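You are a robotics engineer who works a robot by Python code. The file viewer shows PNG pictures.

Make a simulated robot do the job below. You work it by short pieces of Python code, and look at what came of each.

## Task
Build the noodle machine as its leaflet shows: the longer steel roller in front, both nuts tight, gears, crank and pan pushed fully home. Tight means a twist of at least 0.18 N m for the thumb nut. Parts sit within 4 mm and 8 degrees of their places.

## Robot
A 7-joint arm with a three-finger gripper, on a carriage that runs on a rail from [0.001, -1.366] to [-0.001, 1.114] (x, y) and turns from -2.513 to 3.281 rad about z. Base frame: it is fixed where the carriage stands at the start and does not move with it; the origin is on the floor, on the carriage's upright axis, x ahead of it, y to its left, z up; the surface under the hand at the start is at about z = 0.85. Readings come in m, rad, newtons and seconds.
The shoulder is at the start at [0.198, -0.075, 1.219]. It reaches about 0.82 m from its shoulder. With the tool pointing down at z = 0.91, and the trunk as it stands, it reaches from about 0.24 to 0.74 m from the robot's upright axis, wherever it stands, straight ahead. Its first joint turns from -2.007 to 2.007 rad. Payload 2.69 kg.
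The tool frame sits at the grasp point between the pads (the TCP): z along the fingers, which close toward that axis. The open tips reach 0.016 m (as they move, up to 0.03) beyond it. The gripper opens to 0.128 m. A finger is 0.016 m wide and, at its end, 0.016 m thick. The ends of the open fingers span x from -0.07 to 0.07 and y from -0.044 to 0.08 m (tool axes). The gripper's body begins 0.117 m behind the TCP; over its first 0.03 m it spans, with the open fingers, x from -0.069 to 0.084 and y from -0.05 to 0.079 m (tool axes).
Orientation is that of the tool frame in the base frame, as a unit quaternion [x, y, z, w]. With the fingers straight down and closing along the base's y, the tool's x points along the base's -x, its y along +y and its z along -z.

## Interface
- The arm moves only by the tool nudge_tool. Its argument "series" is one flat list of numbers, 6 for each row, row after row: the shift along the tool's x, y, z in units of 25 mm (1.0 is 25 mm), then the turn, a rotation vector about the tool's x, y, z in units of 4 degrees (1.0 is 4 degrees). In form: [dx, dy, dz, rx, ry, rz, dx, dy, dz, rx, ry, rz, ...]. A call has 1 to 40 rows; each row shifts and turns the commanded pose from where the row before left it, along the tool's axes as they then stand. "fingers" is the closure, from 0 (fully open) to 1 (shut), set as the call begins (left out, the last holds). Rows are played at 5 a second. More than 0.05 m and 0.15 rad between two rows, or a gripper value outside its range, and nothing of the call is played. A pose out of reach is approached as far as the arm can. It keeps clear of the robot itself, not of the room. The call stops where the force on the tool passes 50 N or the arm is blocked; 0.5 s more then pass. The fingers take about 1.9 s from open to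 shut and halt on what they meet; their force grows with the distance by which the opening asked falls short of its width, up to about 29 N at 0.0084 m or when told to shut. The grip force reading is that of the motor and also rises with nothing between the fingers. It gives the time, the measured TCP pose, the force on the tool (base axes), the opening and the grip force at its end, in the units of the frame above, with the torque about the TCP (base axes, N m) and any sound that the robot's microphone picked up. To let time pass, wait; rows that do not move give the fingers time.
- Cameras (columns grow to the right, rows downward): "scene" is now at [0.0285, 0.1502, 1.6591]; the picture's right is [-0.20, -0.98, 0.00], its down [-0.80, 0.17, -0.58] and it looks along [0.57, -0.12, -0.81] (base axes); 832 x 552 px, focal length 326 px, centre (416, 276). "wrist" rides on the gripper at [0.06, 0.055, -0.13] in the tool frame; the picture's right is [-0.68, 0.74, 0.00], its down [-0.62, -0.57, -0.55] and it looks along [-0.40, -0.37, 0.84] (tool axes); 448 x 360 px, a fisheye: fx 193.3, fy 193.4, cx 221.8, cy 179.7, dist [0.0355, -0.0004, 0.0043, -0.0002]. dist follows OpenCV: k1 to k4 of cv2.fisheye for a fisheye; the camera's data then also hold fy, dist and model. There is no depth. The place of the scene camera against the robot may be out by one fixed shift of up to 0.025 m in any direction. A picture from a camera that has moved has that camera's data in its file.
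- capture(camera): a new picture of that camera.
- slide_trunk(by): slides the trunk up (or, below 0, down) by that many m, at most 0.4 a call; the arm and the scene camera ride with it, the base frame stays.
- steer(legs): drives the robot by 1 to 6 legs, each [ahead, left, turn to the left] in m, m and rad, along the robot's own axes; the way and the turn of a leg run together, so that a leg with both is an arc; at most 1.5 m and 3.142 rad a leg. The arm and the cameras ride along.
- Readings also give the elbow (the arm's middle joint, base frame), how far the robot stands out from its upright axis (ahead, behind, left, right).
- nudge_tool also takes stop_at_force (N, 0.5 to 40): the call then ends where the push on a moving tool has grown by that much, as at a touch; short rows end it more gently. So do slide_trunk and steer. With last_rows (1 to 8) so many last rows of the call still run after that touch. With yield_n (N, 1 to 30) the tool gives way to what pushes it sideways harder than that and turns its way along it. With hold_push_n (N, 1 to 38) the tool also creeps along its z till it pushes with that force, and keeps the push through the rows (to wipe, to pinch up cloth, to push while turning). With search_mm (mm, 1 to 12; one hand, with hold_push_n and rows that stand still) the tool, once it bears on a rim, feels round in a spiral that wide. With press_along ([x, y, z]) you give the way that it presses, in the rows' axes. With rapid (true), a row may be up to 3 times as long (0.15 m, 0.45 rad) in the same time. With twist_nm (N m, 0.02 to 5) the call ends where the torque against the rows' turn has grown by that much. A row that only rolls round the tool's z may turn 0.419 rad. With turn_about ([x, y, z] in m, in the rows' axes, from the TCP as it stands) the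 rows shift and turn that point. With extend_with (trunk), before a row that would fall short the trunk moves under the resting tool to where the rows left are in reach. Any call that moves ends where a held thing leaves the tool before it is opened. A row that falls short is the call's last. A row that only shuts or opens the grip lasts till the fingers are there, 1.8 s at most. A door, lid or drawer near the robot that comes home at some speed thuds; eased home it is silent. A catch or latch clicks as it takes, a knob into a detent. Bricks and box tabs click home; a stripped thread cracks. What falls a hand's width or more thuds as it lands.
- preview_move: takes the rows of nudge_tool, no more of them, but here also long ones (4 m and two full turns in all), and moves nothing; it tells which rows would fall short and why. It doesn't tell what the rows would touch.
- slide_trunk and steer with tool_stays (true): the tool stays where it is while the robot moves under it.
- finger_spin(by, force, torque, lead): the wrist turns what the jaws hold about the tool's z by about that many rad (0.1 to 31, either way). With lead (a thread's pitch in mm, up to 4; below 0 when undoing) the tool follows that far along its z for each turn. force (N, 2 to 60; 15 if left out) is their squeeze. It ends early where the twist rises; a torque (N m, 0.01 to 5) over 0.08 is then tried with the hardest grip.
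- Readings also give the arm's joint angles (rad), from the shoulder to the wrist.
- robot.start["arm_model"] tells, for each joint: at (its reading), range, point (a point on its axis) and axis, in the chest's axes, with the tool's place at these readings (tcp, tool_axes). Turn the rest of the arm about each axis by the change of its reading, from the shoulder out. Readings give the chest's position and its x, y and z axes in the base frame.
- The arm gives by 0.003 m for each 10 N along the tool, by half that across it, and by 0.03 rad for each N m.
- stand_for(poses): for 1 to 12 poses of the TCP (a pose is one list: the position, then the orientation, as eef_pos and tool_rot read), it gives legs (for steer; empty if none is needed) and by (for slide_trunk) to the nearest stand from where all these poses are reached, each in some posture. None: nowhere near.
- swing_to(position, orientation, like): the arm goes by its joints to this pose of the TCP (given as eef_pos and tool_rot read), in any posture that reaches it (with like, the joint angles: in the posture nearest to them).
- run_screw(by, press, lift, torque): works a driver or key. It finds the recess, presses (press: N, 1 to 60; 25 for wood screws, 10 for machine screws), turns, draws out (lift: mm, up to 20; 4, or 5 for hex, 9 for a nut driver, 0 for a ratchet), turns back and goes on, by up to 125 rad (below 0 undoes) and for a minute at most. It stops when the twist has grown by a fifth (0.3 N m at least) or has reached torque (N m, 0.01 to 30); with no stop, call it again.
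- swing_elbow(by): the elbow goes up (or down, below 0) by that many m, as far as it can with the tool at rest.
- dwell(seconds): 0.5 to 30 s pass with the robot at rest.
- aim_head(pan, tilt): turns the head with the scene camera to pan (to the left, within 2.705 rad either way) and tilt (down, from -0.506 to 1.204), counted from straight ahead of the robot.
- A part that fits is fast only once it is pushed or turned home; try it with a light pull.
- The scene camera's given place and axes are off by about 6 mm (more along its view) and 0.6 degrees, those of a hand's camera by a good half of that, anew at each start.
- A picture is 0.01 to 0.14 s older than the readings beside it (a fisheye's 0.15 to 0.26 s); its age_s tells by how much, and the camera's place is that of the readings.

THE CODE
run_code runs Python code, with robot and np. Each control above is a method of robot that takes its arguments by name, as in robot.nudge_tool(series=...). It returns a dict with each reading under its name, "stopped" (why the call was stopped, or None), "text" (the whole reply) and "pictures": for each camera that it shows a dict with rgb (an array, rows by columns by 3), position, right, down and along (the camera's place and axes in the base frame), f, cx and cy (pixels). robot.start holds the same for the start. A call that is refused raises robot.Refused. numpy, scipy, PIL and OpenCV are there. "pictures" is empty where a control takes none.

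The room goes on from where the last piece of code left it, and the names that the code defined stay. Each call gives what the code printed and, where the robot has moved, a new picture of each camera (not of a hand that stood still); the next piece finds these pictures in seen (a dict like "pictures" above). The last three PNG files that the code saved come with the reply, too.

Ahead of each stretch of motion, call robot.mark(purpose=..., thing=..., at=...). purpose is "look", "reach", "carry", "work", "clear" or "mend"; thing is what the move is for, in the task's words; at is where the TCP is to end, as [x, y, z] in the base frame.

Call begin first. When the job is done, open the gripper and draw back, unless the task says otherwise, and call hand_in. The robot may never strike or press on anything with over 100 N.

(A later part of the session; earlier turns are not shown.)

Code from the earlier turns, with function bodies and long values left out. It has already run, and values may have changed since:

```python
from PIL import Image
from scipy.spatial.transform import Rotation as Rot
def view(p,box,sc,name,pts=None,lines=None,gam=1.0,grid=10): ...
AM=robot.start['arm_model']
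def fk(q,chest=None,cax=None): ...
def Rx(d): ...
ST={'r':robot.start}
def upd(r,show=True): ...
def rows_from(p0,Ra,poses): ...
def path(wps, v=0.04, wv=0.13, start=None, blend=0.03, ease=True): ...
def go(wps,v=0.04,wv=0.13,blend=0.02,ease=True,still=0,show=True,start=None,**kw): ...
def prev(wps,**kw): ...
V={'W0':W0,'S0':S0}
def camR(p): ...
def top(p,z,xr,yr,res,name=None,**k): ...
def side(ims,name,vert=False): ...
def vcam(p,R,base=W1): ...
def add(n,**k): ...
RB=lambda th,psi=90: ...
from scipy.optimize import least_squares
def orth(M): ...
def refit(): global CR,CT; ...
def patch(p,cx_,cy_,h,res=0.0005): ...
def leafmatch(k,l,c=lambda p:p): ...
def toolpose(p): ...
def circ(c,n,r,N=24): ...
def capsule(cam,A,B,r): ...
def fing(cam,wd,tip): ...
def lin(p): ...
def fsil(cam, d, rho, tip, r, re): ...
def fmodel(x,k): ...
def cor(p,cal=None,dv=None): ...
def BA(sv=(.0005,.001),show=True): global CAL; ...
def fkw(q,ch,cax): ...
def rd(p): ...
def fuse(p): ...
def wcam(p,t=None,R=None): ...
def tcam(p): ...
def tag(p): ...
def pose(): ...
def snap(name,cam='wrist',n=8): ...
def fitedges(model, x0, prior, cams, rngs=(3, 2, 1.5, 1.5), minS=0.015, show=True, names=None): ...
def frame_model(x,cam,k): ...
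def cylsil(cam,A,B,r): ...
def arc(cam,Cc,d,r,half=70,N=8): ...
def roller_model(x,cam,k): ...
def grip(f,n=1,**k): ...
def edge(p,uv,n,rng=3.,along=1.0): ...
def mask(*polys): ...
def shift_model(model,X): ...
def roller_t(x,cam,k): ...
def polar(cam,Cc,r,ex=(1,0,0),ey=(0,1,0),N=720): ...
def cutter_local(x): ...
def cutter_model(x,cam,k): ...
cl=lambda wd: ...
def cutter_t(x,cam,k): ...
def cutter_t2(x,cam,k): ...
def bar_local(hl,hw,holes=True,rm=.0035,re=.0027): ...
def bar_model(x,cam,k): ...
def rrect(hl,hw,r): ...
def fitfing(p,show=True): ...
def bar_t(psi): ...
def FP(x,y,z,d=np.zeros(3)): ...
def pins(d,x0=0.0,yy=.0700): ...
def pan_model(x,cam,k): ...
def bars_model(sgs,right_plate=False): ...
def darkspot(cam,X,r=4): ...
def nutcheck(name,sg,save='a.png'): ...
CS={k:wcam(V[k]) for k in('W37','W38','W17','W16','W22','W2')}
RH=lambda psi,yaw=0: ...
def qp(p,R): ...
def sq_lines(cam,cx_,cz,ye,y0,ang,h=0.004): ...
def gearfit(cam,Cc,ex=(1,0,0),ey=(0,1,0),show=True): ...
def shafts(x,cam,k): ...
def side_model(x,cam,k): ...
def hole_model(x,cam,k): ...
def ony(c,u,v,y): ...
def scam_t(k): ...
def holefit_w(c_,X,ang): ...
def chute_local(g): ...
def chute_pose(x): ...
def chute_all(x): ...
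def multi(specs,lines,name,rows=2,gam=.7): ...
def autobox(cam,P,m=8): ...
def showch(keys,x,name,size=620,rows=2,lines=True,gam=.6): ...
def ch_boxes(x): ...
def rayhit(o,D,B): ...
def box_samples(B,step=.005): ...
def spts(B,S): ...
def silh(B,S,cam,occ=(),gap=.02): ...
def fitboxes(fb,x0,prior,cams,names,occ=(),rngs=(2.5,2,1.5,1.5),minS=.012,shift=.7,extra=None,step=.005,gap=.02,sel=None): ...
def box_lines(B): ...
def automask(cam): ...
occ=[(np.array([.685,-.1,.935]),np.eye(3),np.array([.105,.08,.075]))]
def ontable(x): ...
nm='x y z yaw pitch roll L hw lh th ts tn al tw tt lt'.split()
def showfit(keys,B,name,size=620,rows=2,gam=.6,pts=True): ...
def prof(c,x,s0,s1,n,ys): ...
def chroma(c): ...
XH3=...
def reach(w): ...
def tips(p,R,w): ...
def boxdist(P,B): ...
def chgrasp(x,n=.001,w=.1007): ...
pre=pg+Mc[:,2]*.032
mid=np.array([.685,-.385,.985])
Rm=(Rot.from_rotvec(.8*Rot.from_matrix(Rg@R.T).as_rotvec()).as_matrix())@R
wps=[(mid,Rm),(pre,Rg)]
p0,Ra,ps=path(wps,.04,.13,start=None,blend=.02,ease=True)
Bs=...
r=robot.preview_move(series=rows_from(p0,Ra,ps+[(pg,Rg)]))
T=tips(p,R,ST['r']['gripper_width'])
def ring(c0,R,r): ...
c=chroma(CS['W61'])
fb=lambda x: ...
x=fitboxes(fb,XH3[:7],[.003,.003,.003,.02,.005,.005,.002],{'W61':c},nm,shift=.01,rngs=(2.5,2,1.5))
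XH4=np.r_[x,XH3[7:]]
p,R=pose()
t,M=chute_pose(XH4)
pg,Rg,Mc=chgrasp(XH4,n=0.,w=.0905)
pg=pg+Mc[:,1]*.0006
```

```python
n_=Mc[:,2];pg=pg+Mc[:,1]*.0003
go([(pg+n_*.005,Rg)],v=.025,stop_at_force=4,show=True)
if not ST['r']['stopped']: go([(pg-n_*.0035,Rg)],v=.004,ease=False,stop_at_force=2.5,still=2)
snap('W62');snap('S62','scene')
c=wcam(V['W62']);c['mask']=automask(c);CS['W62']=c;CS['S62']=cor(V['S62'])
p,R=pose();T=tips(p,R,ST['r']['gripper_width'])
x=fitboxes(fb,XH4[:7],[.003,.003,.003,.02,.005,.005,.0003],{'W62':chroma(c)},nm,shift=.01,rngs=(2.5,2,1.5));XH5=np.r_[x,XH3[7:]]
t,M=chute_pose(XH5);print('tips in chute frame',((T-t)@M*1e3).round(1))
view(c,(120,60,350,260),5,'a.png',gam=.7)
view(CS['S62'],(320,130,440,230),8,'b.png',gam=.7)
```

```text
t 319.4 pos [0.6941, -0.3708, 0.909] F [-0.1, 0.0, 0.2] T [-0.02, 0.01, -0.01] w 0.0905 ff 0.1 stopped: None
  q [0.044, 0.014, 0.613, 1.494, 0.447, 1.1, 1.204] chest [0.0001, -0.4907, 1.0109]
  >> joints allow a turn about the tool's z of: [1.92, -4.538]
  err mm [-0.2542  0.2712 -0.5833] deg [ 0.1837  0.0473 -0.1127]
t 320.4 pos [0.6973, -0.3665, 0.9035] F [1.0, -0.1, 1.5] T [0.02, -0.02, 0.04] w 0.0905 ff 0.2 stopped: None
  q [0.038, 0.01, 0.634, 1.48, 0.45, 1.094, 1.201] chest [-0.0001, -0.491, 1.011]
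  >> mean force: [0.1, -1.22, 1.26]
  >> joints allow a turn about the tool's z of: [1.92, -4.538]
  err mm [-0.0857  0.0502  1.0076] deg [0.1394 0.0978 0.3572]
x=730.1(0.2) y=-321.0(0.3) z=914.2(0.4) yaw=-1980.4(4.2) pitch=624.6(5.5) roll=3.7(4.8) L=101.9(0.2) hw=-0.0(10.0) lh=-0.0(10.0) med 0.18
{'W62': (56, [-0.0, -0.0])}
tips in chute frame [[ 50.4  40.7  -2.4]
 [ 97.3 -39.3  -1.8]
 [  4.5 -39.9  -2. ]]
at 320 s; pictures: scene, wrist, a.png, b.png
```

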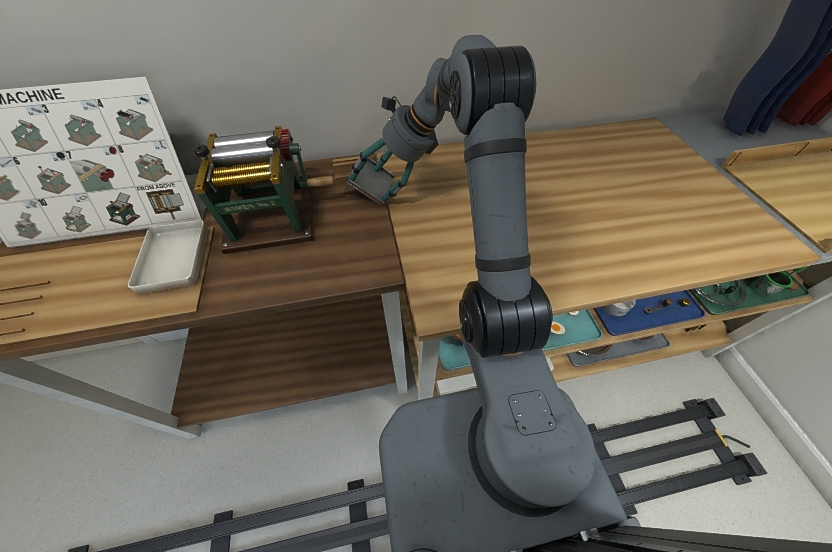

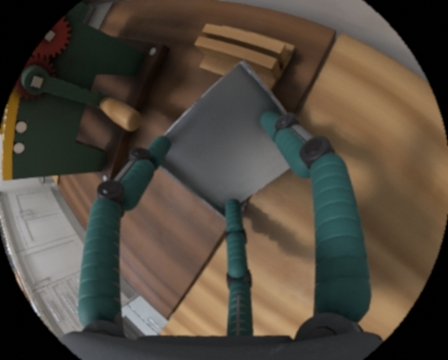

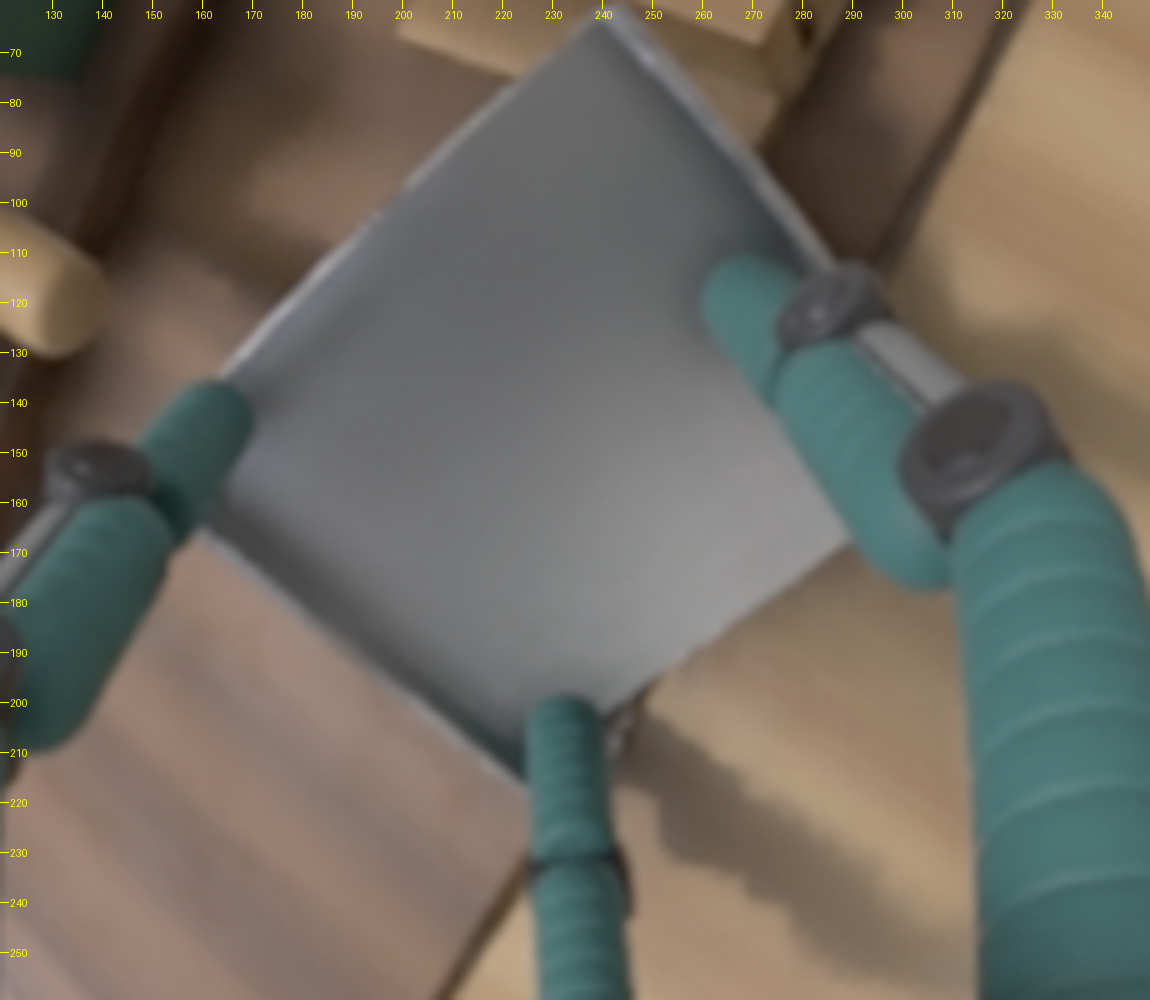

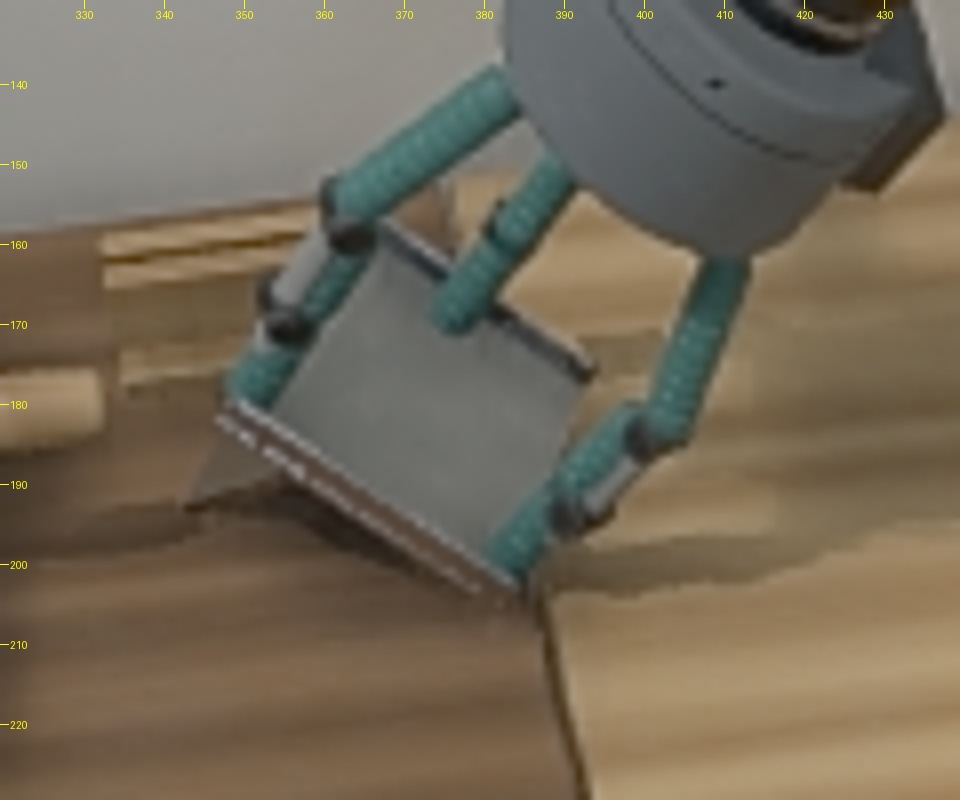

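```python
p,R=pose()
go([(p-n_*.0017,Rg)],v=.005,ease=False,fingers=cl(.098),still=1)
grip(cl(.1085),3)
snap('W63');snap('S63','scene')
c=wcam(V['W63']);c['mask']=automask(c);CS['W63']=c;CS['S63']=cor(V['S63'])
p,R=pose();T=tips(p,R,ST['r']['gripper_width'])
x=fitboxes(fb,XH5[:7],[.003,.003,.003,.02,.005,.005,.0003],{'W63':chroma(c)},nm,shift=.01,rngs=(2.5,2,1.5));XH6=np.r_[x,XH3[7:]]
t,M=chute_pose(XH6);print('tips in chute frame',((T-t)@M*1e3).round(1))
view(c,(120,60,350,260),5,'a.png',gam=.7)
view(CS['S63'],(320,130,440,230),8,'b.png',gam=.7)
```

```text
t 320.9 pos [0.6966, -0.365, 0.9022] F [-0.8, -0.1, 1.4] T [0.08, 0.02, 0.0] w 0.0975 ff 0.0 stopped: None
  q [0.031, 0.012, 0.634, 1.48, 0.445, 1.084, 1.22] chest [-0.0003, -0.4907, 1.011]
  >> joints allow a turn about the tool's z of: [1.92, -4.538]
  err mm [-0.1719  1.2828 -0.0334] deg [-0.2546  0.2446 -0.0251]
t 321.9 pos [0.697, -0.365, 0.903] F [0.5, 0.6, 1.0] T [-0.04, 0.04, 0.0] w 0.1083 ff 0.0 stopped: None
  q [0.031, 0.012, 0.628, 1.487, 0.45, 1.079, 1.215] chest [-0.0, -0.4908, 1.011]
  >> mean force: [-0.01, 0.08, 0.86]
  >> joints allow a turn about the tool's z of: [1.92, -4.538]
x=731.6(0.2) y=-319.9(0.2) z=915.0(0.3) yaw=-1965.3(3.8) pitch=627.2(4.7) roll=1.3(5.1) L=101.8(0.2) hw=-0.0(10.0) lh=-0.0(10.0) med 0.17
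{'W63': (58, [-0.0, -0.0])}
tips in chute frame [[ 52.2  48.3   1.1]
 [105.4 -45.9   0.6]
 [ -2.7 -44.9  -0.6]]
at 322 s; pictures: scene, wrist, a.png, b.png
```

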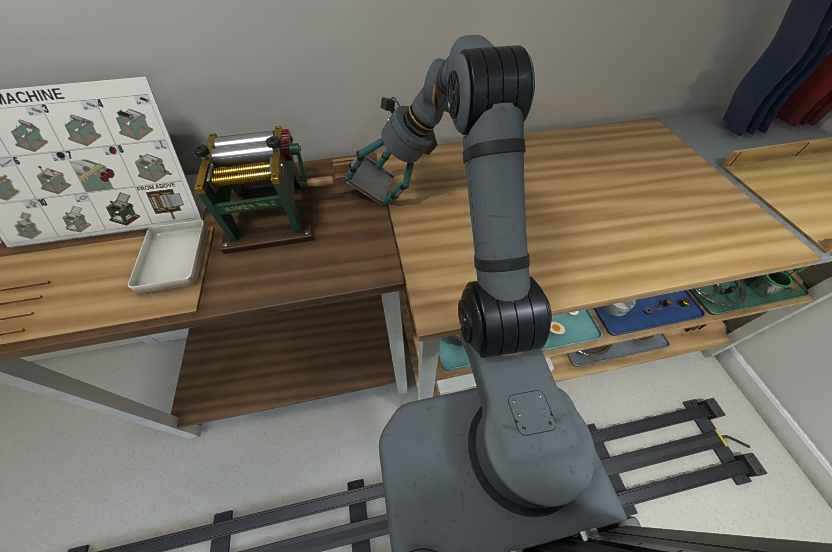

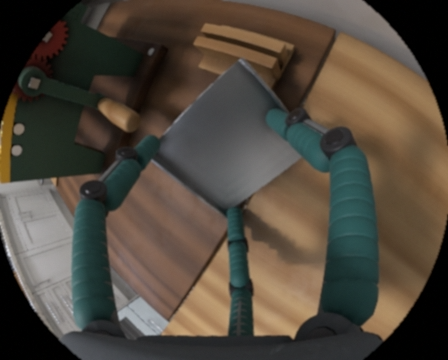

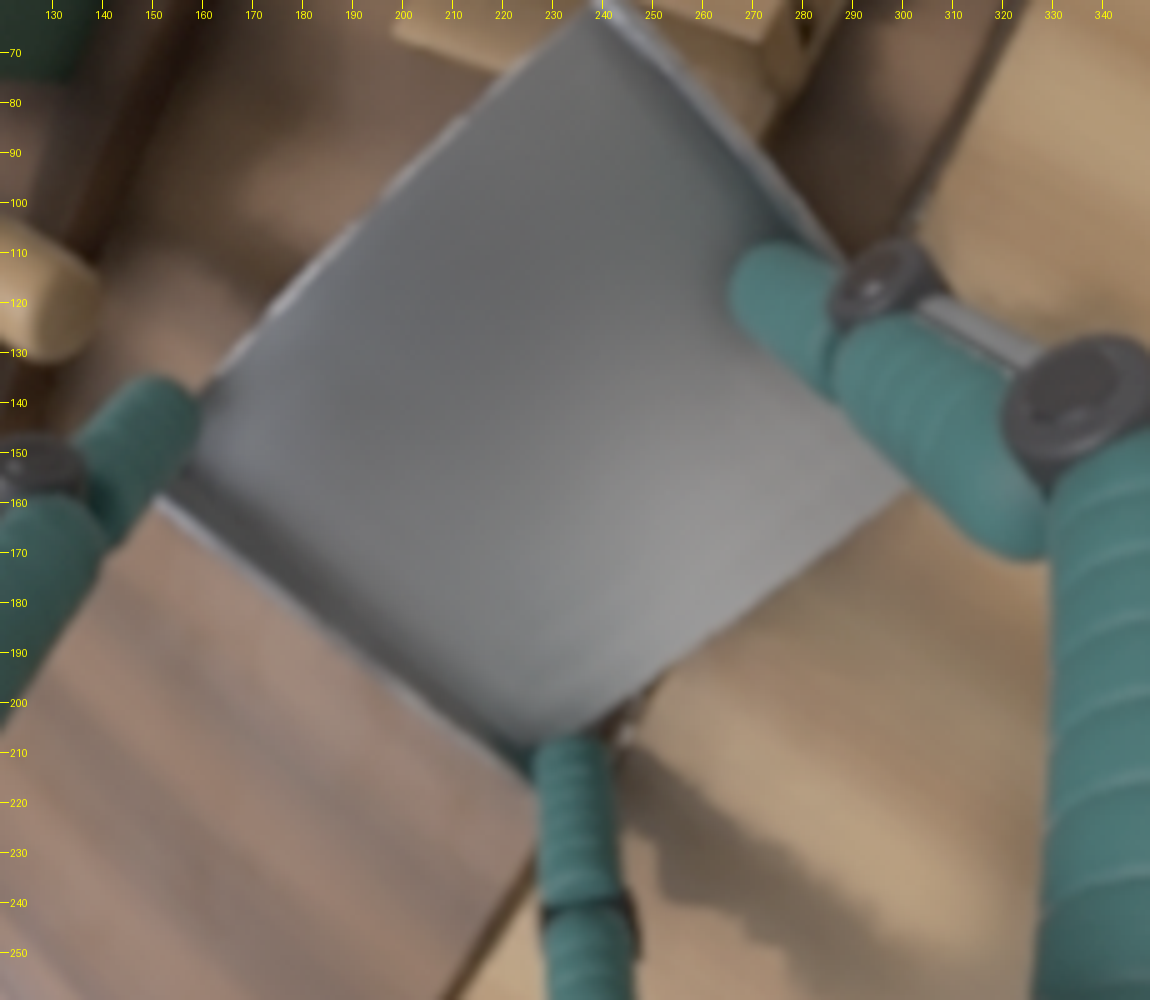

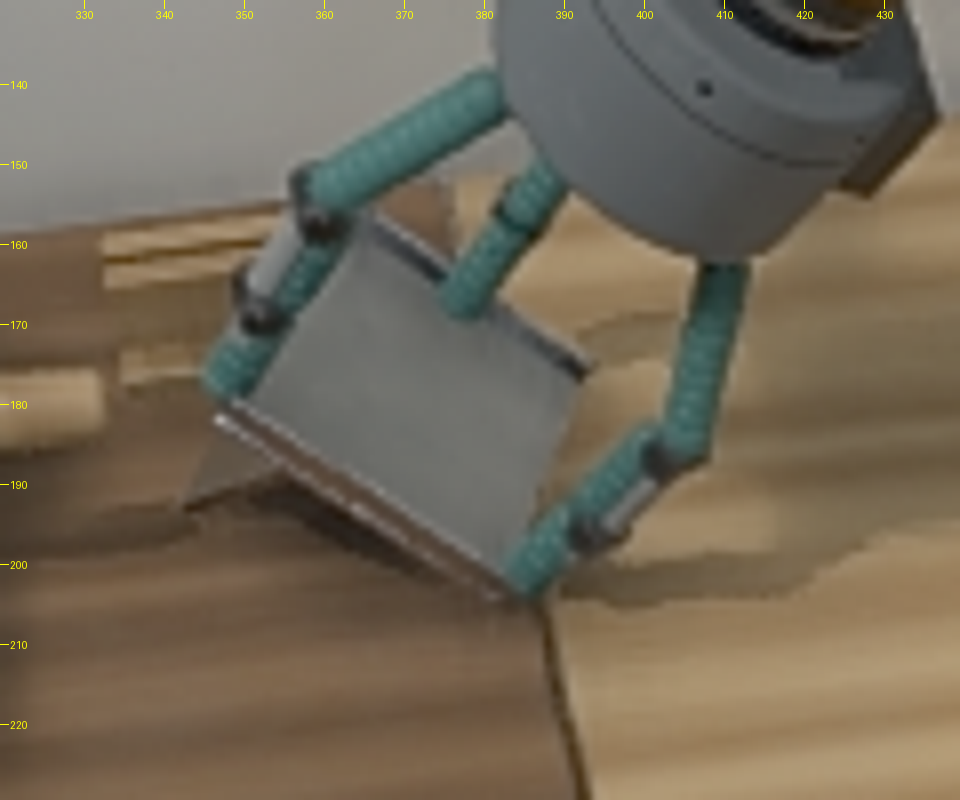

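```python
ims=[]
for k,w,X in[('W62',.0905,XH5),('W63',.1083,XH6)]:
    c=CS[k];t_,R_=fuse(V[k]);T=tips(t_,R_,w)
    L=[ring(t-R_[:,2]*d,R_,.008) for t in T for d in(.003,.02)]+box_lines(ch_boxes(X)[:3])
    row=[]
    for b in[(120,120,190,185),(205,185,265,250),(250,90,320,155)]:
        view(c,b,9,'t.jpg',lines=L,gam=.6);row.append(Image.open('t.jpg').copy())
    side(row,'t1.jpg');ims.append(Image.open('t1.jpg').copy())
side(ims,'a.png',True)
ims=[]
for k,w,X,kw in[('S62',.0905,XH5,'W62'),('S63',.1083,XH6,'W63')]:
    t_,R_=fuse(V[kw]);T=tips(t_,R_,w)
    view(CS[k],(335,140,420,215),11,'t.jpg',lines=[[t,t-R_[:,2]*.03] for t in T],gam=.7);ims.append(Image.open('t.jpg').copy())
side(ims,'b.png')
```

```text
at 322 s; pictures: a.png, b.png
```

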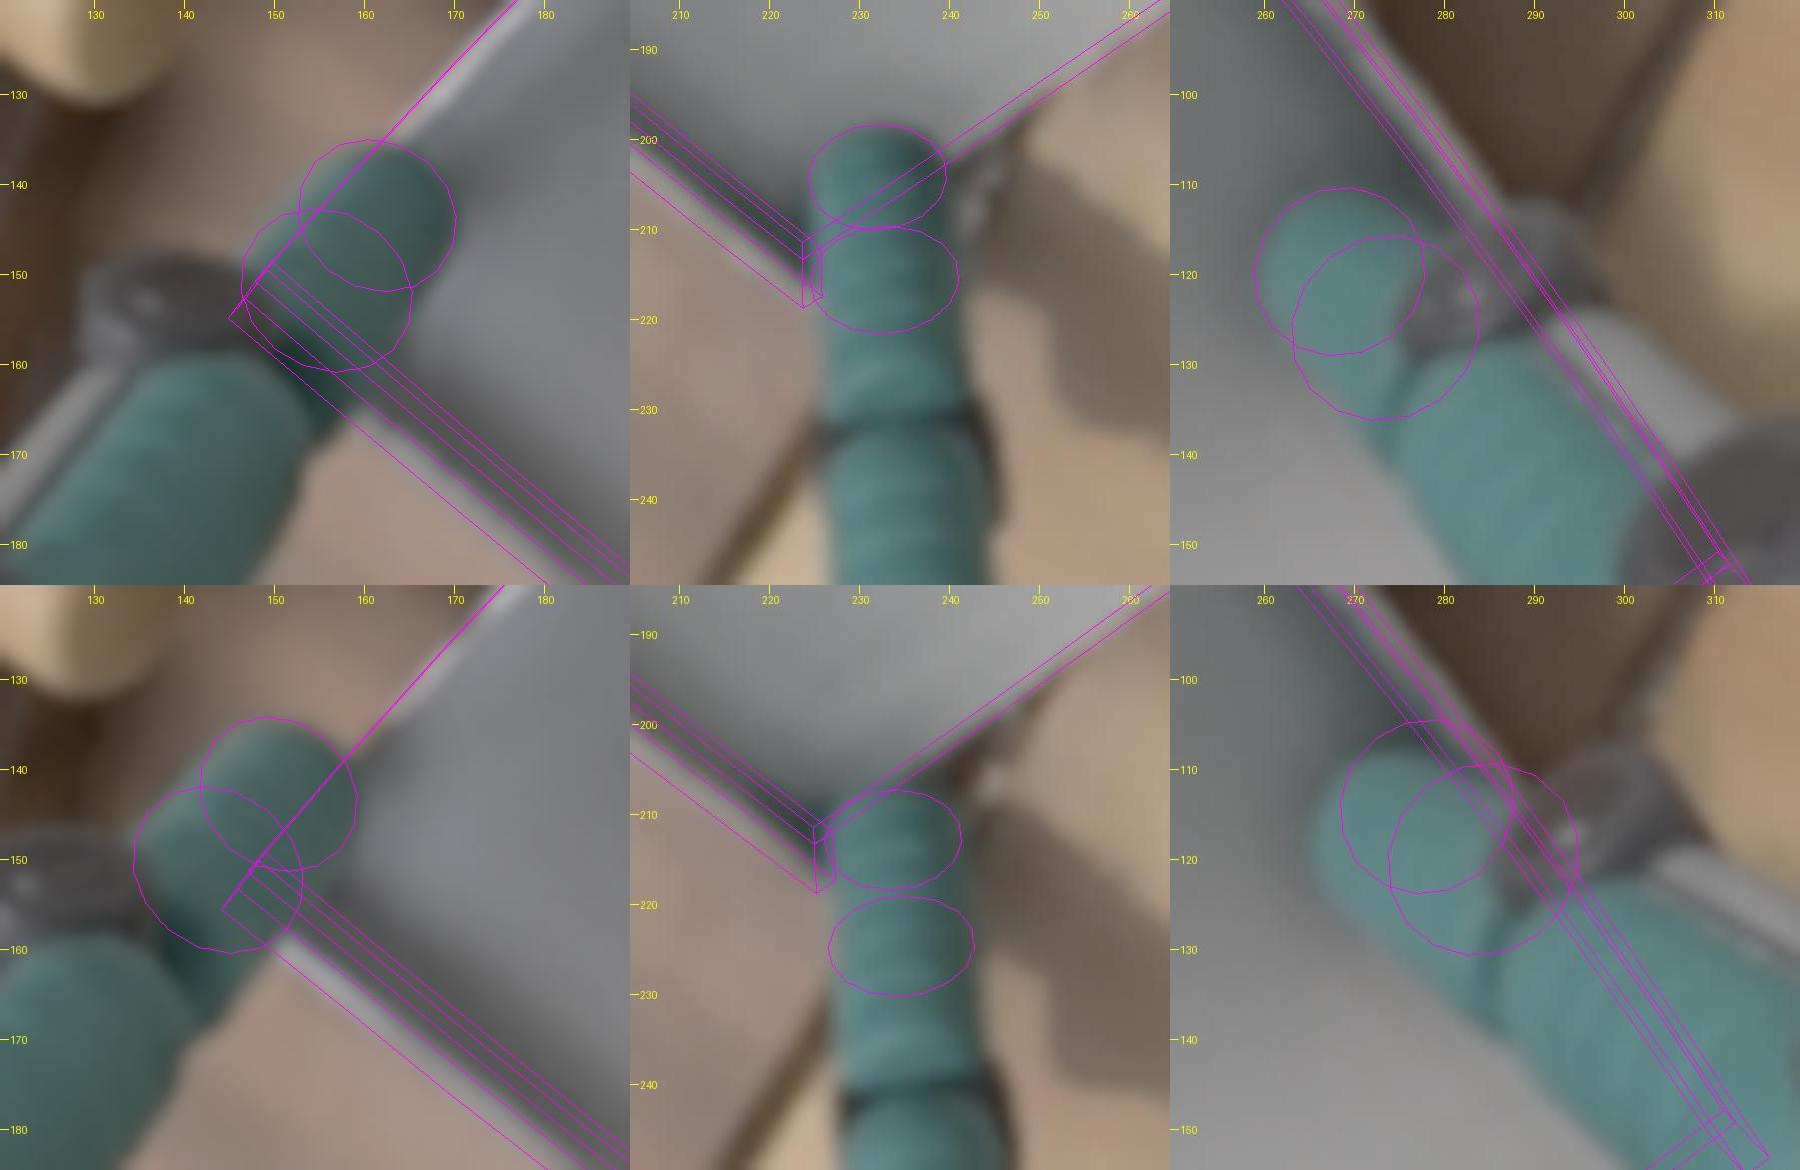

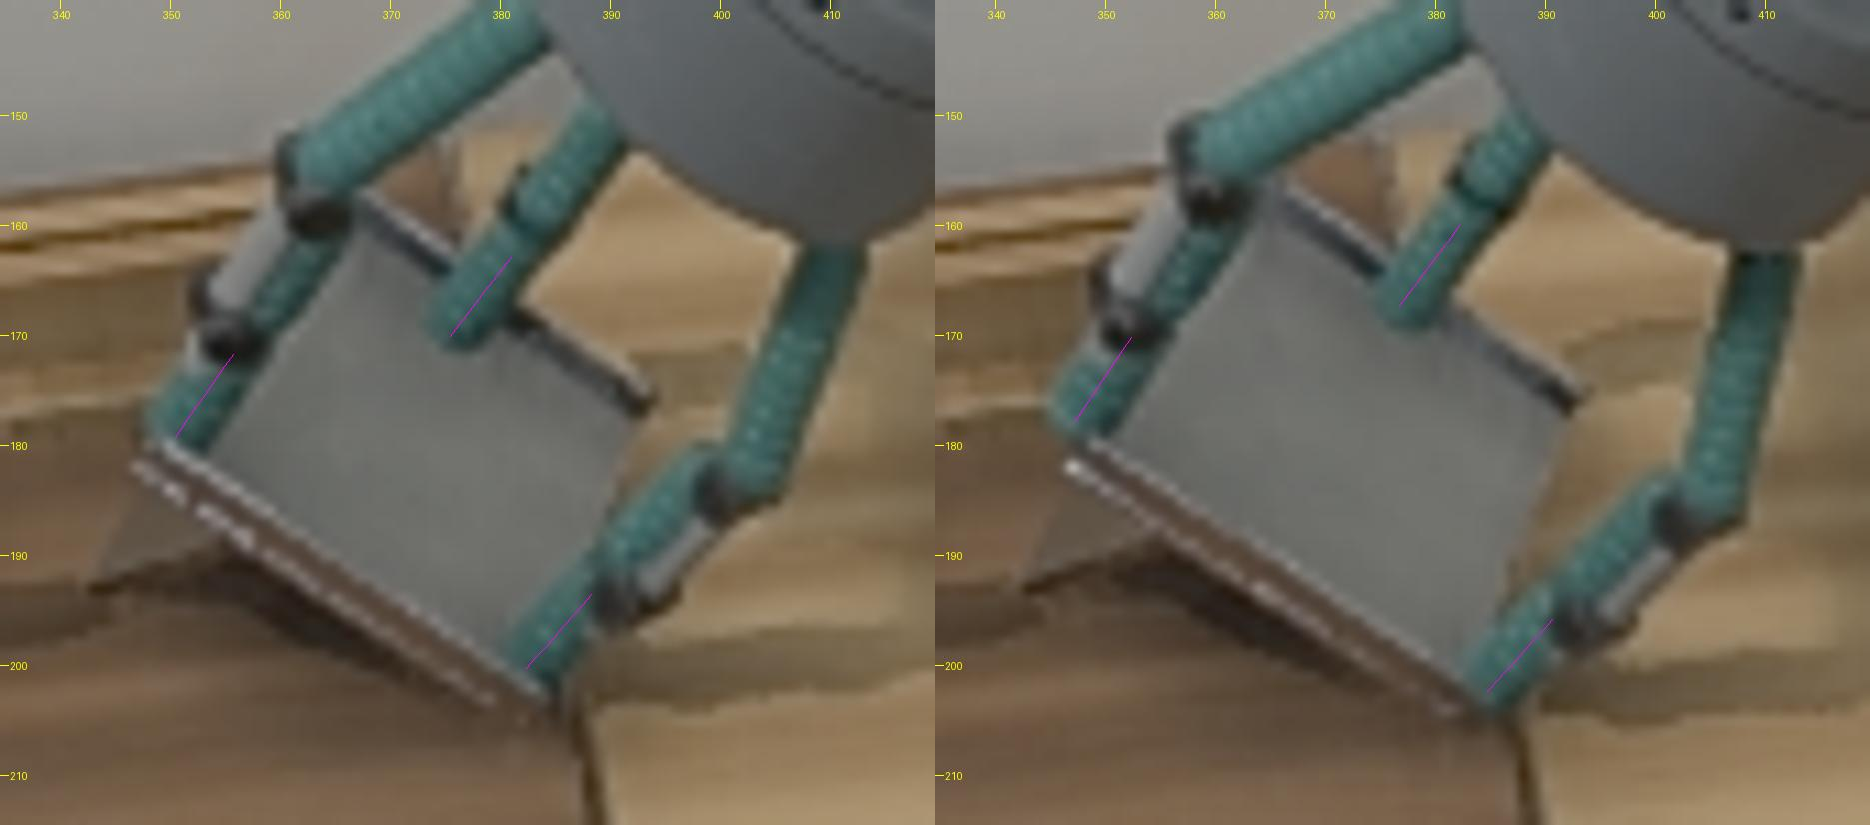

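```python
XH7=XH6.copy();XH7[:3]-=chute_pose(XH6)[1][:,2]*.0015;XH7[4]=.621;XH7[5]=.002
def pinch_local(phi=40,s=.040,past=.0135,az=30):
    f=np.radians(phi);d=np.array([0,np.sin(f),-np.cos(f)]);c=np.array([0,-np.cos(f),-np.sin(f)]);b=np.cross(d,c);a=np.radians(az)
    R=np.c_[np.cos(a)*c-np.sin(a)*b,np.sin(a)*c+np.cos(a)*b,d]
    E=np.array([s,-.052,.0085]);O=np.array([s,-.055,-.003]);th=(O-E)@c;rho=(th+.016)/1.5;w=2*(rho-.0083)
    return E+c*(rho-.008)+d*(past-reach(w)),R,w
pl,Rl,wc=pinch_local();t,M=chute_pose(XH7);pg=t+M@pl;Rg=M@Rl;print(pg,Rg[:,2],wc,reach(wc))
al=np.radians(26);Mp=np.c_[[np.cos(al),0,np.sin(al)],[0,1,0],[-np.sin(al),0,np.cos(al)]];tp=np.array([.779,-.1,.972])-Mp@[.0098,0,-.067]
pp=tp+Mp@pl;Rp=Mp@Rl;print('place',pp,Rp[:,2],'wrist',pp-.28*Rp[:,2],'cam',pp+Rp@[.06,.055,-.13],'ridge',tp)
print('tips open',tips(pg,Rg,.030),'cam',pg+Rg@[.063,.059,-.14])
for j in robot.start['arm_model']['joints'] if 'joints' in robot.start['arm_model'] else [robot.start['arm_model']]: print(j)
p,R=pose()
prev([(p+n_*.015,R),(pg-Rg[:,2]*.035,Rg),(pg,Rg)])
print(robot.stand_for(poses=[qp(pg,Rg),qp(pp,Rp),qp(pp+[0,0,.06],Rp)])['text'])
```

```text
[ 0.6535 -0.3301  0.9014] [ 0.7658  0.1632 -0.622 ] 0.017653587787669515 0.027651193464377978
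place [ 0.7709 -0.1681  1.0576] [ 0.3358  0.6428 -0.6885] wrist [ 0.6768 -0.3481  1.2504] cam [ 0.7338 -0.3125  1.0934] ridge [ 0.7408 -0.1     1.0279]
tips open [[ 0.6754 -0.3028  0.889 ]
 [ 0.6888 -0.3403  0.8956]
 [ 0.6628 -0.3331  0.8656]] cam [ 0.5052 -0.2844  0.9558]
{'at': [0.50039, -0.31503, 0.09442, 1.61251, -0.52796, 1.72386, -0.71314], 'range': [[-1.95477, 1.95477], [-2.35619, 2.35619], [-0.31416, 2.70526], [0.03491, 2.56563], [-2.86234, 2.86234], [-2.86234, 2.86234], [-3.00197, 3.00197]], 'point': [[0.06, 0.0, -0.1], [0.1978, -0.0753, -0.02], [0.1978, -0.0753, 0.0], [0.2587, -0.0868, 0.2826], [0.3361, -0.1012, 0.3073], [0.4904, -0.1302, 0.2858], [0.4904, -0.1302, 0.2158]], 'axis': [[0.0, 0.0, -1.0], [0.0, 0.0, -1.0], [0.1842, 0.9829, 0.0], [0.1842, 0.9829, 0.0], [0.9738, -0.1825, -0.1357], [0.5667, 0.6548, -0.5001], [0.0001, 0.0001, -1.0]], 'slides': [False, False, False, False, False, False, False], 'tcp': [0.4904, -0.1302, 0.0058], 'tool_axes': [[-1.0, 0.0002, -0.0001], [0.0002, 1.0, 0.0001], [0.0001, 0.0001, -1.0]]}
every row is in reach
legs: [[0.0003, 0.1492, 0.0]]
by: 0.3
at 322 s; pictures: scene, wrist
```

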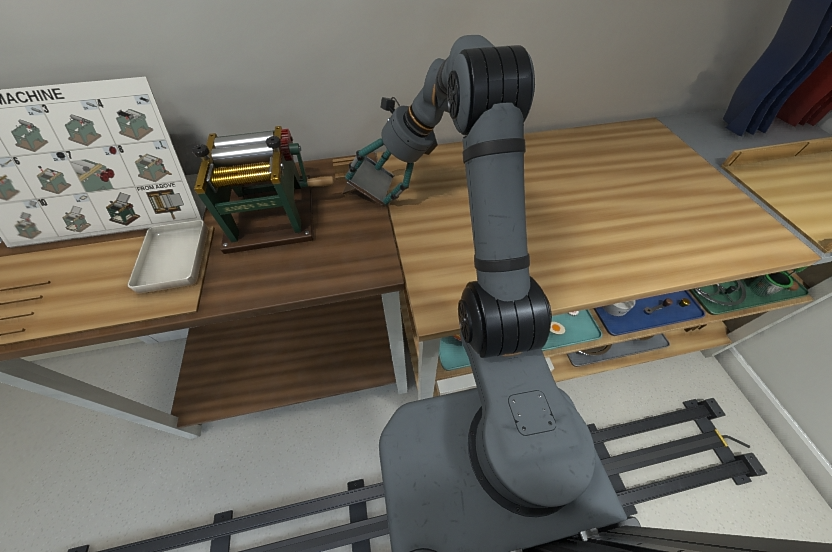

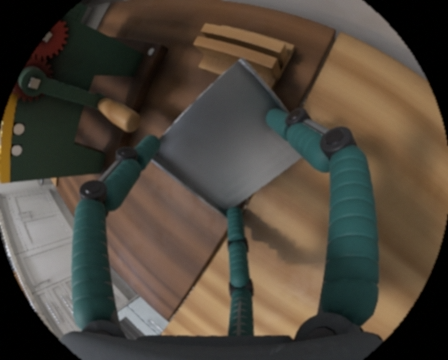

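```python
print([k for k in ST['r'] if k not in('text','pictures')])
RNG=np.array(AM['range'])
def ik_follow(q,seq,n=12):
    q=np.array(q,float);out=[]
    ch=np.array(seq[0][2],float);P,Rc=fk(q,ch);pc=P[-1];Rc=orth(Rc)
    for pt,Rt,c2 in seq:
        rv=Rot.from_matrix(Rt@Rc.T).as_rotvec()
        for i in range(1,n+1):
            u=i/n;pi=pc+(pt-pc)*u;Ri=Rot.from_rotvec(rv*u).as_matrix()@Rc;ci=ch+(np.array(c2)-ch)*u;q0=q.copy()
            def f(q):
                P,R=fk(q,ci);return np.r_[(P[-1]-pi)*100,Rot.from_matrix(orth(R)@Ri.T).as_rotvec()*20,(q-q0)*.1]
            q=least_squares(f,q).x
        pc,Rc,ch=pt,Rt,np.array(c2,float);P,_=fk(q,ch);print(q.round(2),'err',np.linalg.norm(P[-1]-pt).round(4),'elbow',P[4].round(2),'lim',np.minimum(q-RNG[:,0],RNG[:,1]-q).min().round(2))
    return q
q0=[0.031, 0.012, 0.628, 1.487, 0.45, 1.079, 1.215];ch0=np.array([0,-.4908,1.011])
for az in(30,90,-30,150,-90):
    pl,Rl,wc=pinch_local(az=az);print('az',az,'cam local',(pl+Rl@[.06,.055,-.13]).round(3),'turn',np.degrees(np.linalg.norm(Rot.from_matrix(M@Rl@R.T).as_rotvec())).round())
    c1=ch0+[0,.18,.24]
    ik_follow(q0,[(t+M@pl,M@Rl,ch0),(t+M@pl+c1-ch0,M@Rl,c1),(tp+Mp@pl+[0,0,.06],Mp@Rl,c1),(tp+Mp@pl,Mp@Rl,c1)])
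```

```text
['stopped', 'time', 'eef_pos', 'tool_rot', 'ft_force', 'mean force', 'torque', 'gripper_width', 'finger_force', 'joint angles', 'elbow', "joints allow a turn about the tool's z of", 'trunk travel left (down, up)', 'robot x, y, heading', 'stands out', 'chest position', 'chest axes', 'head pan, tilt']
az 30 cam local [ 0.022 -0.213  0.062] turn 124.0
[-0.5   0.34  0.3   2.43  0.06 -0.56  0.5 ] err 0.0 elbow [ 0.38 -0.39  1.22] lim 0.14
[-0.5   0.34  0.3   2.43  0.06 -0.56  0.5 ] err 0.0 elbow [ 0.38 -0.21  1.46] lim 0.14
[ 0.05  0.02  0.89  1.25 -1.86 -1.06  0.49] err 0.0 elbow [ 0.54 -0.34  1.39] lim 1.01
[ 0.04  0.03  1.    1.28 -1.77 -0.98  0.3 ] err 0.0 elbow [ 0.56 -0.34  1.35] lim 1.09
az 90 cam local [ 0.1   -0.194  0.078] turn 180.0
[-0.61  0.5   0.32  2.4   2.82  0.55  2.37] err 0.0 elbow [ 0.37 -0.38  1.22] lim 0.05
[-0.61  0.5   0.32  2.4   2.82  0.55  2.37] err 0.0 elbow [ 0.37 -0.2   1.46] lim 0.05
[0.04 0.03 0.89 1.24 0.71 1.07 2.01] err 0.0 elbow [ 0.54 -0.34  1.39] lim 0.99
[0.03 0.04 1.   1.27 0.84 0.98 1.87] err 0.0 elbow [ 0.56 -0.34  1.35] lim 1.13
az -30 cam local [-0.038 -0.17   0.097] turn 71.0
[ 0.27 -0.87  0.37  2.29  0.85 -0.56  1.11] err 0.0 elbow [ 0.38 -0.42  1.22] lim 0.28
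[ 0.27 -0.87  0.37  2.29  0.85 -0.56  1.11] err 0.0 elbow [ 0.38 -0.24  1.46] lim 0.28
[ 0.33 -0.36  0.92  1.18 -1.88 -1.    1.61] err 0.0 elbow [ 0.54 -0.35  1.39] lim 0.98
[ 0.36 -0.4   1.04  1.2  -1.8  -0.91  1.43] err 0.0 elbow [ 0.55 -0.35  1.35] lim 1.06
az 150 cam local [ 0.118 -0.133  0.129] turn 123.0
[-0.72  0.67  0.34  2.36  2.71  0.53  1.39] err 0.0 elbow [ 0.37 -0.38  1.22] lim 0.15
[-0.72  0.67  0.34  2.36  2.71  0.53  1.39] err 0.0 elbow [ 0.37 -0.2   1.46] lim 0.15
[-0.04  0.13  0.89  1.24  0.7   1.09  0.95] err 0.0 elbow [ 0.54 -0.34  1.39] lim 1.2
[-0.05  0.15  1.01  1.26  0.82  1.01  0.81] err 0.0 elbow [ 0.56 -0.34  1.35] lim 1.23
az -90 cam local [-0.02  -0.11   0.148] turn 39.0
[-0.97  1.02  0.41  2.22  2.5   0.48 -0.54] err 0.0 elbow [ 0.36 -0.37  1.21] lim 0.34
[-0.97  1.02  0.41  2.22  2.5   0.48 -0.54] err 0.0 elbow [ 0.36 -0.19  1.45] lim 0.34
[-0.22  0.38  0.92  1.17  0.64  1.16 -1.17] err 0.0 elbow [ 0.54 -0.33  1.39] lim 1.14
[-0.25  0.41  1.04  1.19  0.75  1.08 -1.29] err 0.0 elbow [ 0.55 -0.33  1.35] lim 1.16
at 322 s; pictures: none, as the robot has not moved
```

```python
pl,Rl,wc=pinch_local(az=30);pg=t+M@pl;Rg=M@Rl;dg=Rg[:,2]
def ik(pt,Rt,q0,ch,wt=.1):
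    q0=np.array(q0,float)
    def f(q):
        P,R=fk(q,ch);return np.r_[(P[-1]-pt)*100,Rot.from_matrix(orth(R)@Rt.T).as_rotvec()*20,(q-q0)*wt]
    return least_squares(f,q0).x
p,R=pose();pu=p+n_*.03
qa=ik(pu,R,q0,ch0);pre=pg-dg*.035
Bs=ch_boxes(XH7)+[(np.array([.704,-.235,.915]),np.eye(3),np.array([.01,.032,.01])),(np.array([.72,-.19,1.]),np.eye(3),np.array([.045,.03,.025]))]+occ
for lk in([0,-.5,.3,2.4,.6,-.5,0],[.35,-1,.35,2.3,.9,-.6,0]):
    qb=ik(pre,Rg,lk,ch0);print(qa.round(2),qb.round(2))
    for u in np.linspace(0,1,11):
        P,Rq=fk(qa+(qb-qa)*u,ch0);T=tips(P[-1],Rq,.03);print(round(u,1),P[-1].round(3),'tipz',T[:,2].min().round(3),'d',boxdist(T,Bs).min().round(3),'cam',(P[-1]+Rq@[.063,.059,-.14]).round(3))
```

```text
[0.06 0.01 0.58 1.47 0.39 1.16 1.22] [ 0.   -0.52  0.18  2.48  0.69 -0.53  0.13]
0.0 [ 0.69  -0.381  0.928] tipz 0.892 d 0.025 cam [ 0.732 -0.431  1.079]
0.1 [ 0.688 -0.372  0.915] tipz 0.879 d 0.009 cam [ 0.716 -0.401  1.075]
0.2 [ 0.686 -0.364  0.906] tipz 0.869 d 0.001 cam [ 0.696 -0.373  1.069]
0.3 [ 0.682 -0.358  0.898] tipz 0.862 d 0.003 cam [ 0.673 -0.348  1.062]
0.4 [ 0.677 -0.353  0.893] tipz 0.86 d 0.003 cam [ 0.647 -0.326  1.053]
0.5 [ 0.671 -0.349  0.891] tipz 0.861 d 0.002 cam [ 0.619 -0.308  1.042]
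0.6 [ 0.665 -0.345  0.892] tipz 0.859 d 0.002 cam [ 0.59  -0.295  1.03 ]
0.7 [ 0.657 -0.343  0.896] tipz 0.861 d 0.0 cam [ 0.56  -0.286  1.016]
0.8 [ 0.648 -0.341  0.902] tipz 0.866 d 0.003 cam [ 0.531 -0.282  1.003]
0.9 [ 0.638 -0.338  0.912] tipz 0.875 d 0.012 cam [ 0.504 -0.284  0.99 ]
1.0 [ 0.627 -0.336  0.923] tipz 0.887 d 0.025 cam [ 0.478 -0.29   0.978]
[0.06 0.01 0.58 1.47 0.39 1.16 1.22] [ 0.31 -0.97  0.26  2.35  1.   -0.54 -0.07]
0.0 [ 0.69  -0.381  0.928] tipz 0.892 d 0.025 cam [ 0.732 -0.431  1.079]
0.1 [ 0.692 -0.365  0.919] tipz 0.882 d 0.008 cam [ 0.717 -0.397  1.078]
0.2 [ 0.692 -0.351  0.912] tipz 0.875 d 0.0 cam [ 0.698 -0.366  1.076]
0.3 [ 0.69  -0.339  0.907] tipz 0.871 d 0.008 cam [ 0.675 -0.338  1.07 ]
0.4 [ 0.685 -0.33   0.903] tipz 0.869 d 0.014 cam [ 0.649 -0.315  1.062]
0.5 [ 0.679 -0.324  0.901] tipz 0.869 d 0.014 cam [ 0.62  -0.296  1.052]
0.6 [ 0.671 -0.321  0.9  ] tipz 0.868 d 0.011 cam [ 0.591 -0.282  1.039]
0.7 [ 0.662 -0.321  0.902] tipz 0.868 d 0.006 cam [ 0.561 -0.275  1.024]
0.8 [ 0.651 -0.324  0.907] tipz 0.87 d 0.002 cam [ 0.532 -0.274  1.008]
0.9 [ 0.639 -0.329  0.914] tipz 0.877 d 0.009 cam [ 0.504 -0.279  0.992]
1.0 [ 0.627 -0.336  0.923] tipz 0.887 d 0.025 cam [ 0.478 -0.29   0.978]
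at 322 s; pictures: none, as the robot has not moved
```

```python
pu=p+n_*.018
top_=np.array([.665,-.368,.938])
qb=ik(pre,Rg,[-.1,-.35,.3,2.4,.55,-.5,0],ch0);print(qb.round(2))
seq=[];q=ik(pu,R,q0,ch0);qa=q.copy();N=20
for i in range(1,N+1):
    u=i/N;us=u*u*(3-2*u)*.35+.65*u
    pos=(1-us)**2*pu+2*us*(1-us)*(top_+[0,0,.012])+us**2*pre
    qq=qa+(qb-qa)*us
    def f(d):
        z=qq.copy();z[:4]+=d;return np.r_[(fk(z,ch0)[0][-1]-pos)*100,d*.1]
    qq[:4]+=least_squares(f,np.zeros(4)).x;Rq=orth(fk(qq,ch0)[1])
    if i==N: Rq=Rg
    seq.append((pos,Rq));w=max(.03,.099-.0135*(i+1));T=tips(pos,Rq,w)
    print(i,qq.round(2),pos.round(3),'tipz',T[:,2].min().round(3),'d',boxdist(T,Bs).min().round(3),'step',np.linalg.norm(Rot.from_matrix(Rq@(seq[-2][1] if i>1 else R).T).as_rotvec()).round(3))
for extra in([],[-1.,-2.,-2.8],[1.,2.,2.4]):
    r=robot.preview_move(series=rows_from(p,R,[(pu,R)]+seq+[(pre,Rg@Rot.from_rotvec([0,0,a]).as_matrix()) for a in extra]));print(extra,r['text'])
```

```text
[-0.07 -0.39  0.16  2.5   0.6  -0.52  0.18]
1 [ 0.05 -0.    0.56  1.53  0.42  1.07  1.18] [ 0.691 -0.374  0.92 ] tipz 0.873 d 0.013 step 0.077
2 [ 0.04 -0.02  0.52  1.58  0.43  1.    1.14] [ 0.689 -0.373  0.922] tipz 0.878 d 0.014 step 0.087
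3 [ 0.04 -0.04  0.48  1.63  0.44  0.93  1.1 ] [ 0.686 -0.373  0.925] tipz 0.883 d 0.015 step 0.096
4 [ 0.04 -0.06  0.44  1.69  0.45  0.85  1.05] [ 0.683 -0.372  0.927] tipz 0.89 d 0.017 step 0.104
5 [ 0.04 -0.08  0.4   1.75  0.46  0.77  0.99] [ 0.68  -0.371  0.929] tipz 0.892 d 0.016 step 0.111
6 [ 0.03 -0.1   0.36  1.81  0.47  0.68  0.94] [ 0.677 -0.369  0.931] tipz 0.895 d 0.014 step 0.117
7 [ 0.03 -0.13  0.32  1.88  0.48  0.59  0.88] [ 0.674 -0.368  0.933] tipz 0.898 d 0.013 step 0.121
8 [ 0.02 -0.15  0.28  1.94  0.49  0.49  0.82] [ 0.67  -0.366  0.934] tipz 0.9 d 0.012 step 0.124
9 [ 0.01 -0.18  0.25  2.    0.5   0.4   0.76] [ 0.666 -0.364  0.935] tipz 0.903 d 0.012 step 0.126
10 [ 0.   -0.2   0.22  2.06  0.51  0.3   0.7 ] [ 0.662 -0.362  0.935] tipz 0.905 d 0.012 step 0.127
11 [-0.   -0.23  0.2   2.12  0.52  0.2   0.64] [ 0.658 -0.359  0.935] tipz 0.903 d 0.013 step 0.127
12 [-0.01 -0.25  0.18  2.18  0.53  0.11  0.58] [ 0.655 -0.357  0.935] tipz 0.901 d 0.014 step 0.126
13 [-0.02 -0.27  0.16  2.23  0.54  0.01  0.52] [ 0.651 -0.354  0.934] tipz 0.9 d 0.015 step 0.124
14 [-0.03 -0.3   0.15  2.28  0.55 -0.08  0.46] [ 0.647 -0.351  0.933] tipz 0.898 d 0.016 step 0.121
15 [-0.04 -0.32  0.15  2.33  0.56 -0.17  0.41] [ 0.643 -0.349  0.932] tipz 0.896 d 0.017 step 0.117
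16 [-0.05 -0.34  0.14  2.37  0.57 -0.25  0.35] [ 0.639 -0.346  0.93 ] tipz 0.894 d 0.015 step 0.111
17 [-0.05 -0.35  0.15  2.41  0.58 -0.33  0.3 ] [ 0.636 -0.343  0.929] tipz 0.892 d 0.016 step 0.105
18 [-0.06 -0.37  0.15  2.45  0.59 -0.4   0.26] [ 0.632 -0.34   0.927] tipz 0.89 d 0.019 step 0.097
19 [-0.07 -0.38  0.16  2.48  0.6  -0.47  0.22] [ 0.629 -0.338  0.925] tipz 0.889 d 0.022 step 0.088
20 [-0.07 -0.39  0.16  2.5   0.6  -0.52  0.18] [ 0.627 -0.336  0.923] tipz 0.887 d 0.025 step 0.078
[] every row is in reach
[-1.0, -2.0, -2.8] every row is in reach
[1.0, 2.0, 2.4] every row is in reach
at 322 s; pictures: scene, wrist
```

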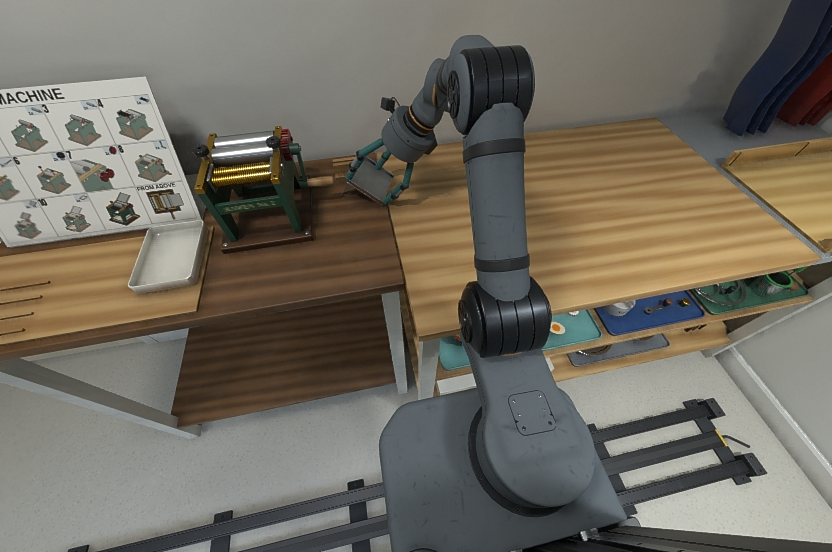

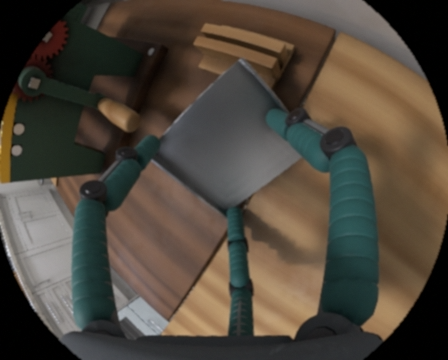

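```python
robot.mark(purpose='mend',thing='chute',at=pg.tolist())
pu=p+n_*.025
go([(pu,R)],v=.03,fingers=cl(.0995),ease=True)
seq2=[(q_+n_*.007*(1-(i+1)/N)+np.array([0,0,.014])*np.sin(np.pi*(i+1)/N),R_) for i,(q_,R_) in enumerate(seq)]
p,R=pose()
upd(robot.nudge_tool(series=rows_from(p,R,seq2)+[0.]*12,fingers=cl(.030)))
snap('W64');snap('S64','scene')
c=wcam(V['W64']);c['mask']=automask(c);CS['W64']=c;CS['S64']=cor(V['S64'])
p,R=pose();print((p-pre)*1e3,np.degrees(Rot.from_matrix(R@Rg.T).as_rotvec()))
view(c,(130,60,330,220),6,'a.png',lines=box_lines(ch_boxes(XH7)),gam=.7);view(c,(130,60,330,220),6,'b.png',gam=.7)
```

```text
t 323.1 pos [0.6909, -0.3791, 0.9224] F [-0.2, 0.9, -0.7] T [0.03, -0.03, 0.03] w 0.0995 ff 0.0 stopped: None
  q [0.052, 0.016, 0.583, 1.484, 0.405, 1.14, 1.218] chest [0.0001, -0.4908, 1.0109]
  >> joints allow a turn about the tool's z of: [1.92, -4.538]
  err mm [-0.4742 -0.0748 -1.1137] deg [-0.1146  0.0414 -0.0446]
t 327.6 pos [0.6271, -0.3363, 0.9223] F [0.4, -0.4, -1.0] T [0.0, -0.01, 0.04] w 0.0299 ff 0.0 stopped: None
  q [-0.262, -0.061, 0.147, 2.543, 0.337, -0.531, 0.34] chest [0.0001, -0.491, 1.0109]
  >> mean force: [-0.28, -0.05, 0.22]
  >> joints allow a turn about the tool's z of: [4.538, -4.712]
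[-0.4121 -0.7001 -0.5725] [ 0.1395 -0.2617 -0.0003]
at 328 s; pictures: scene, wrist, a.png, b.png
```

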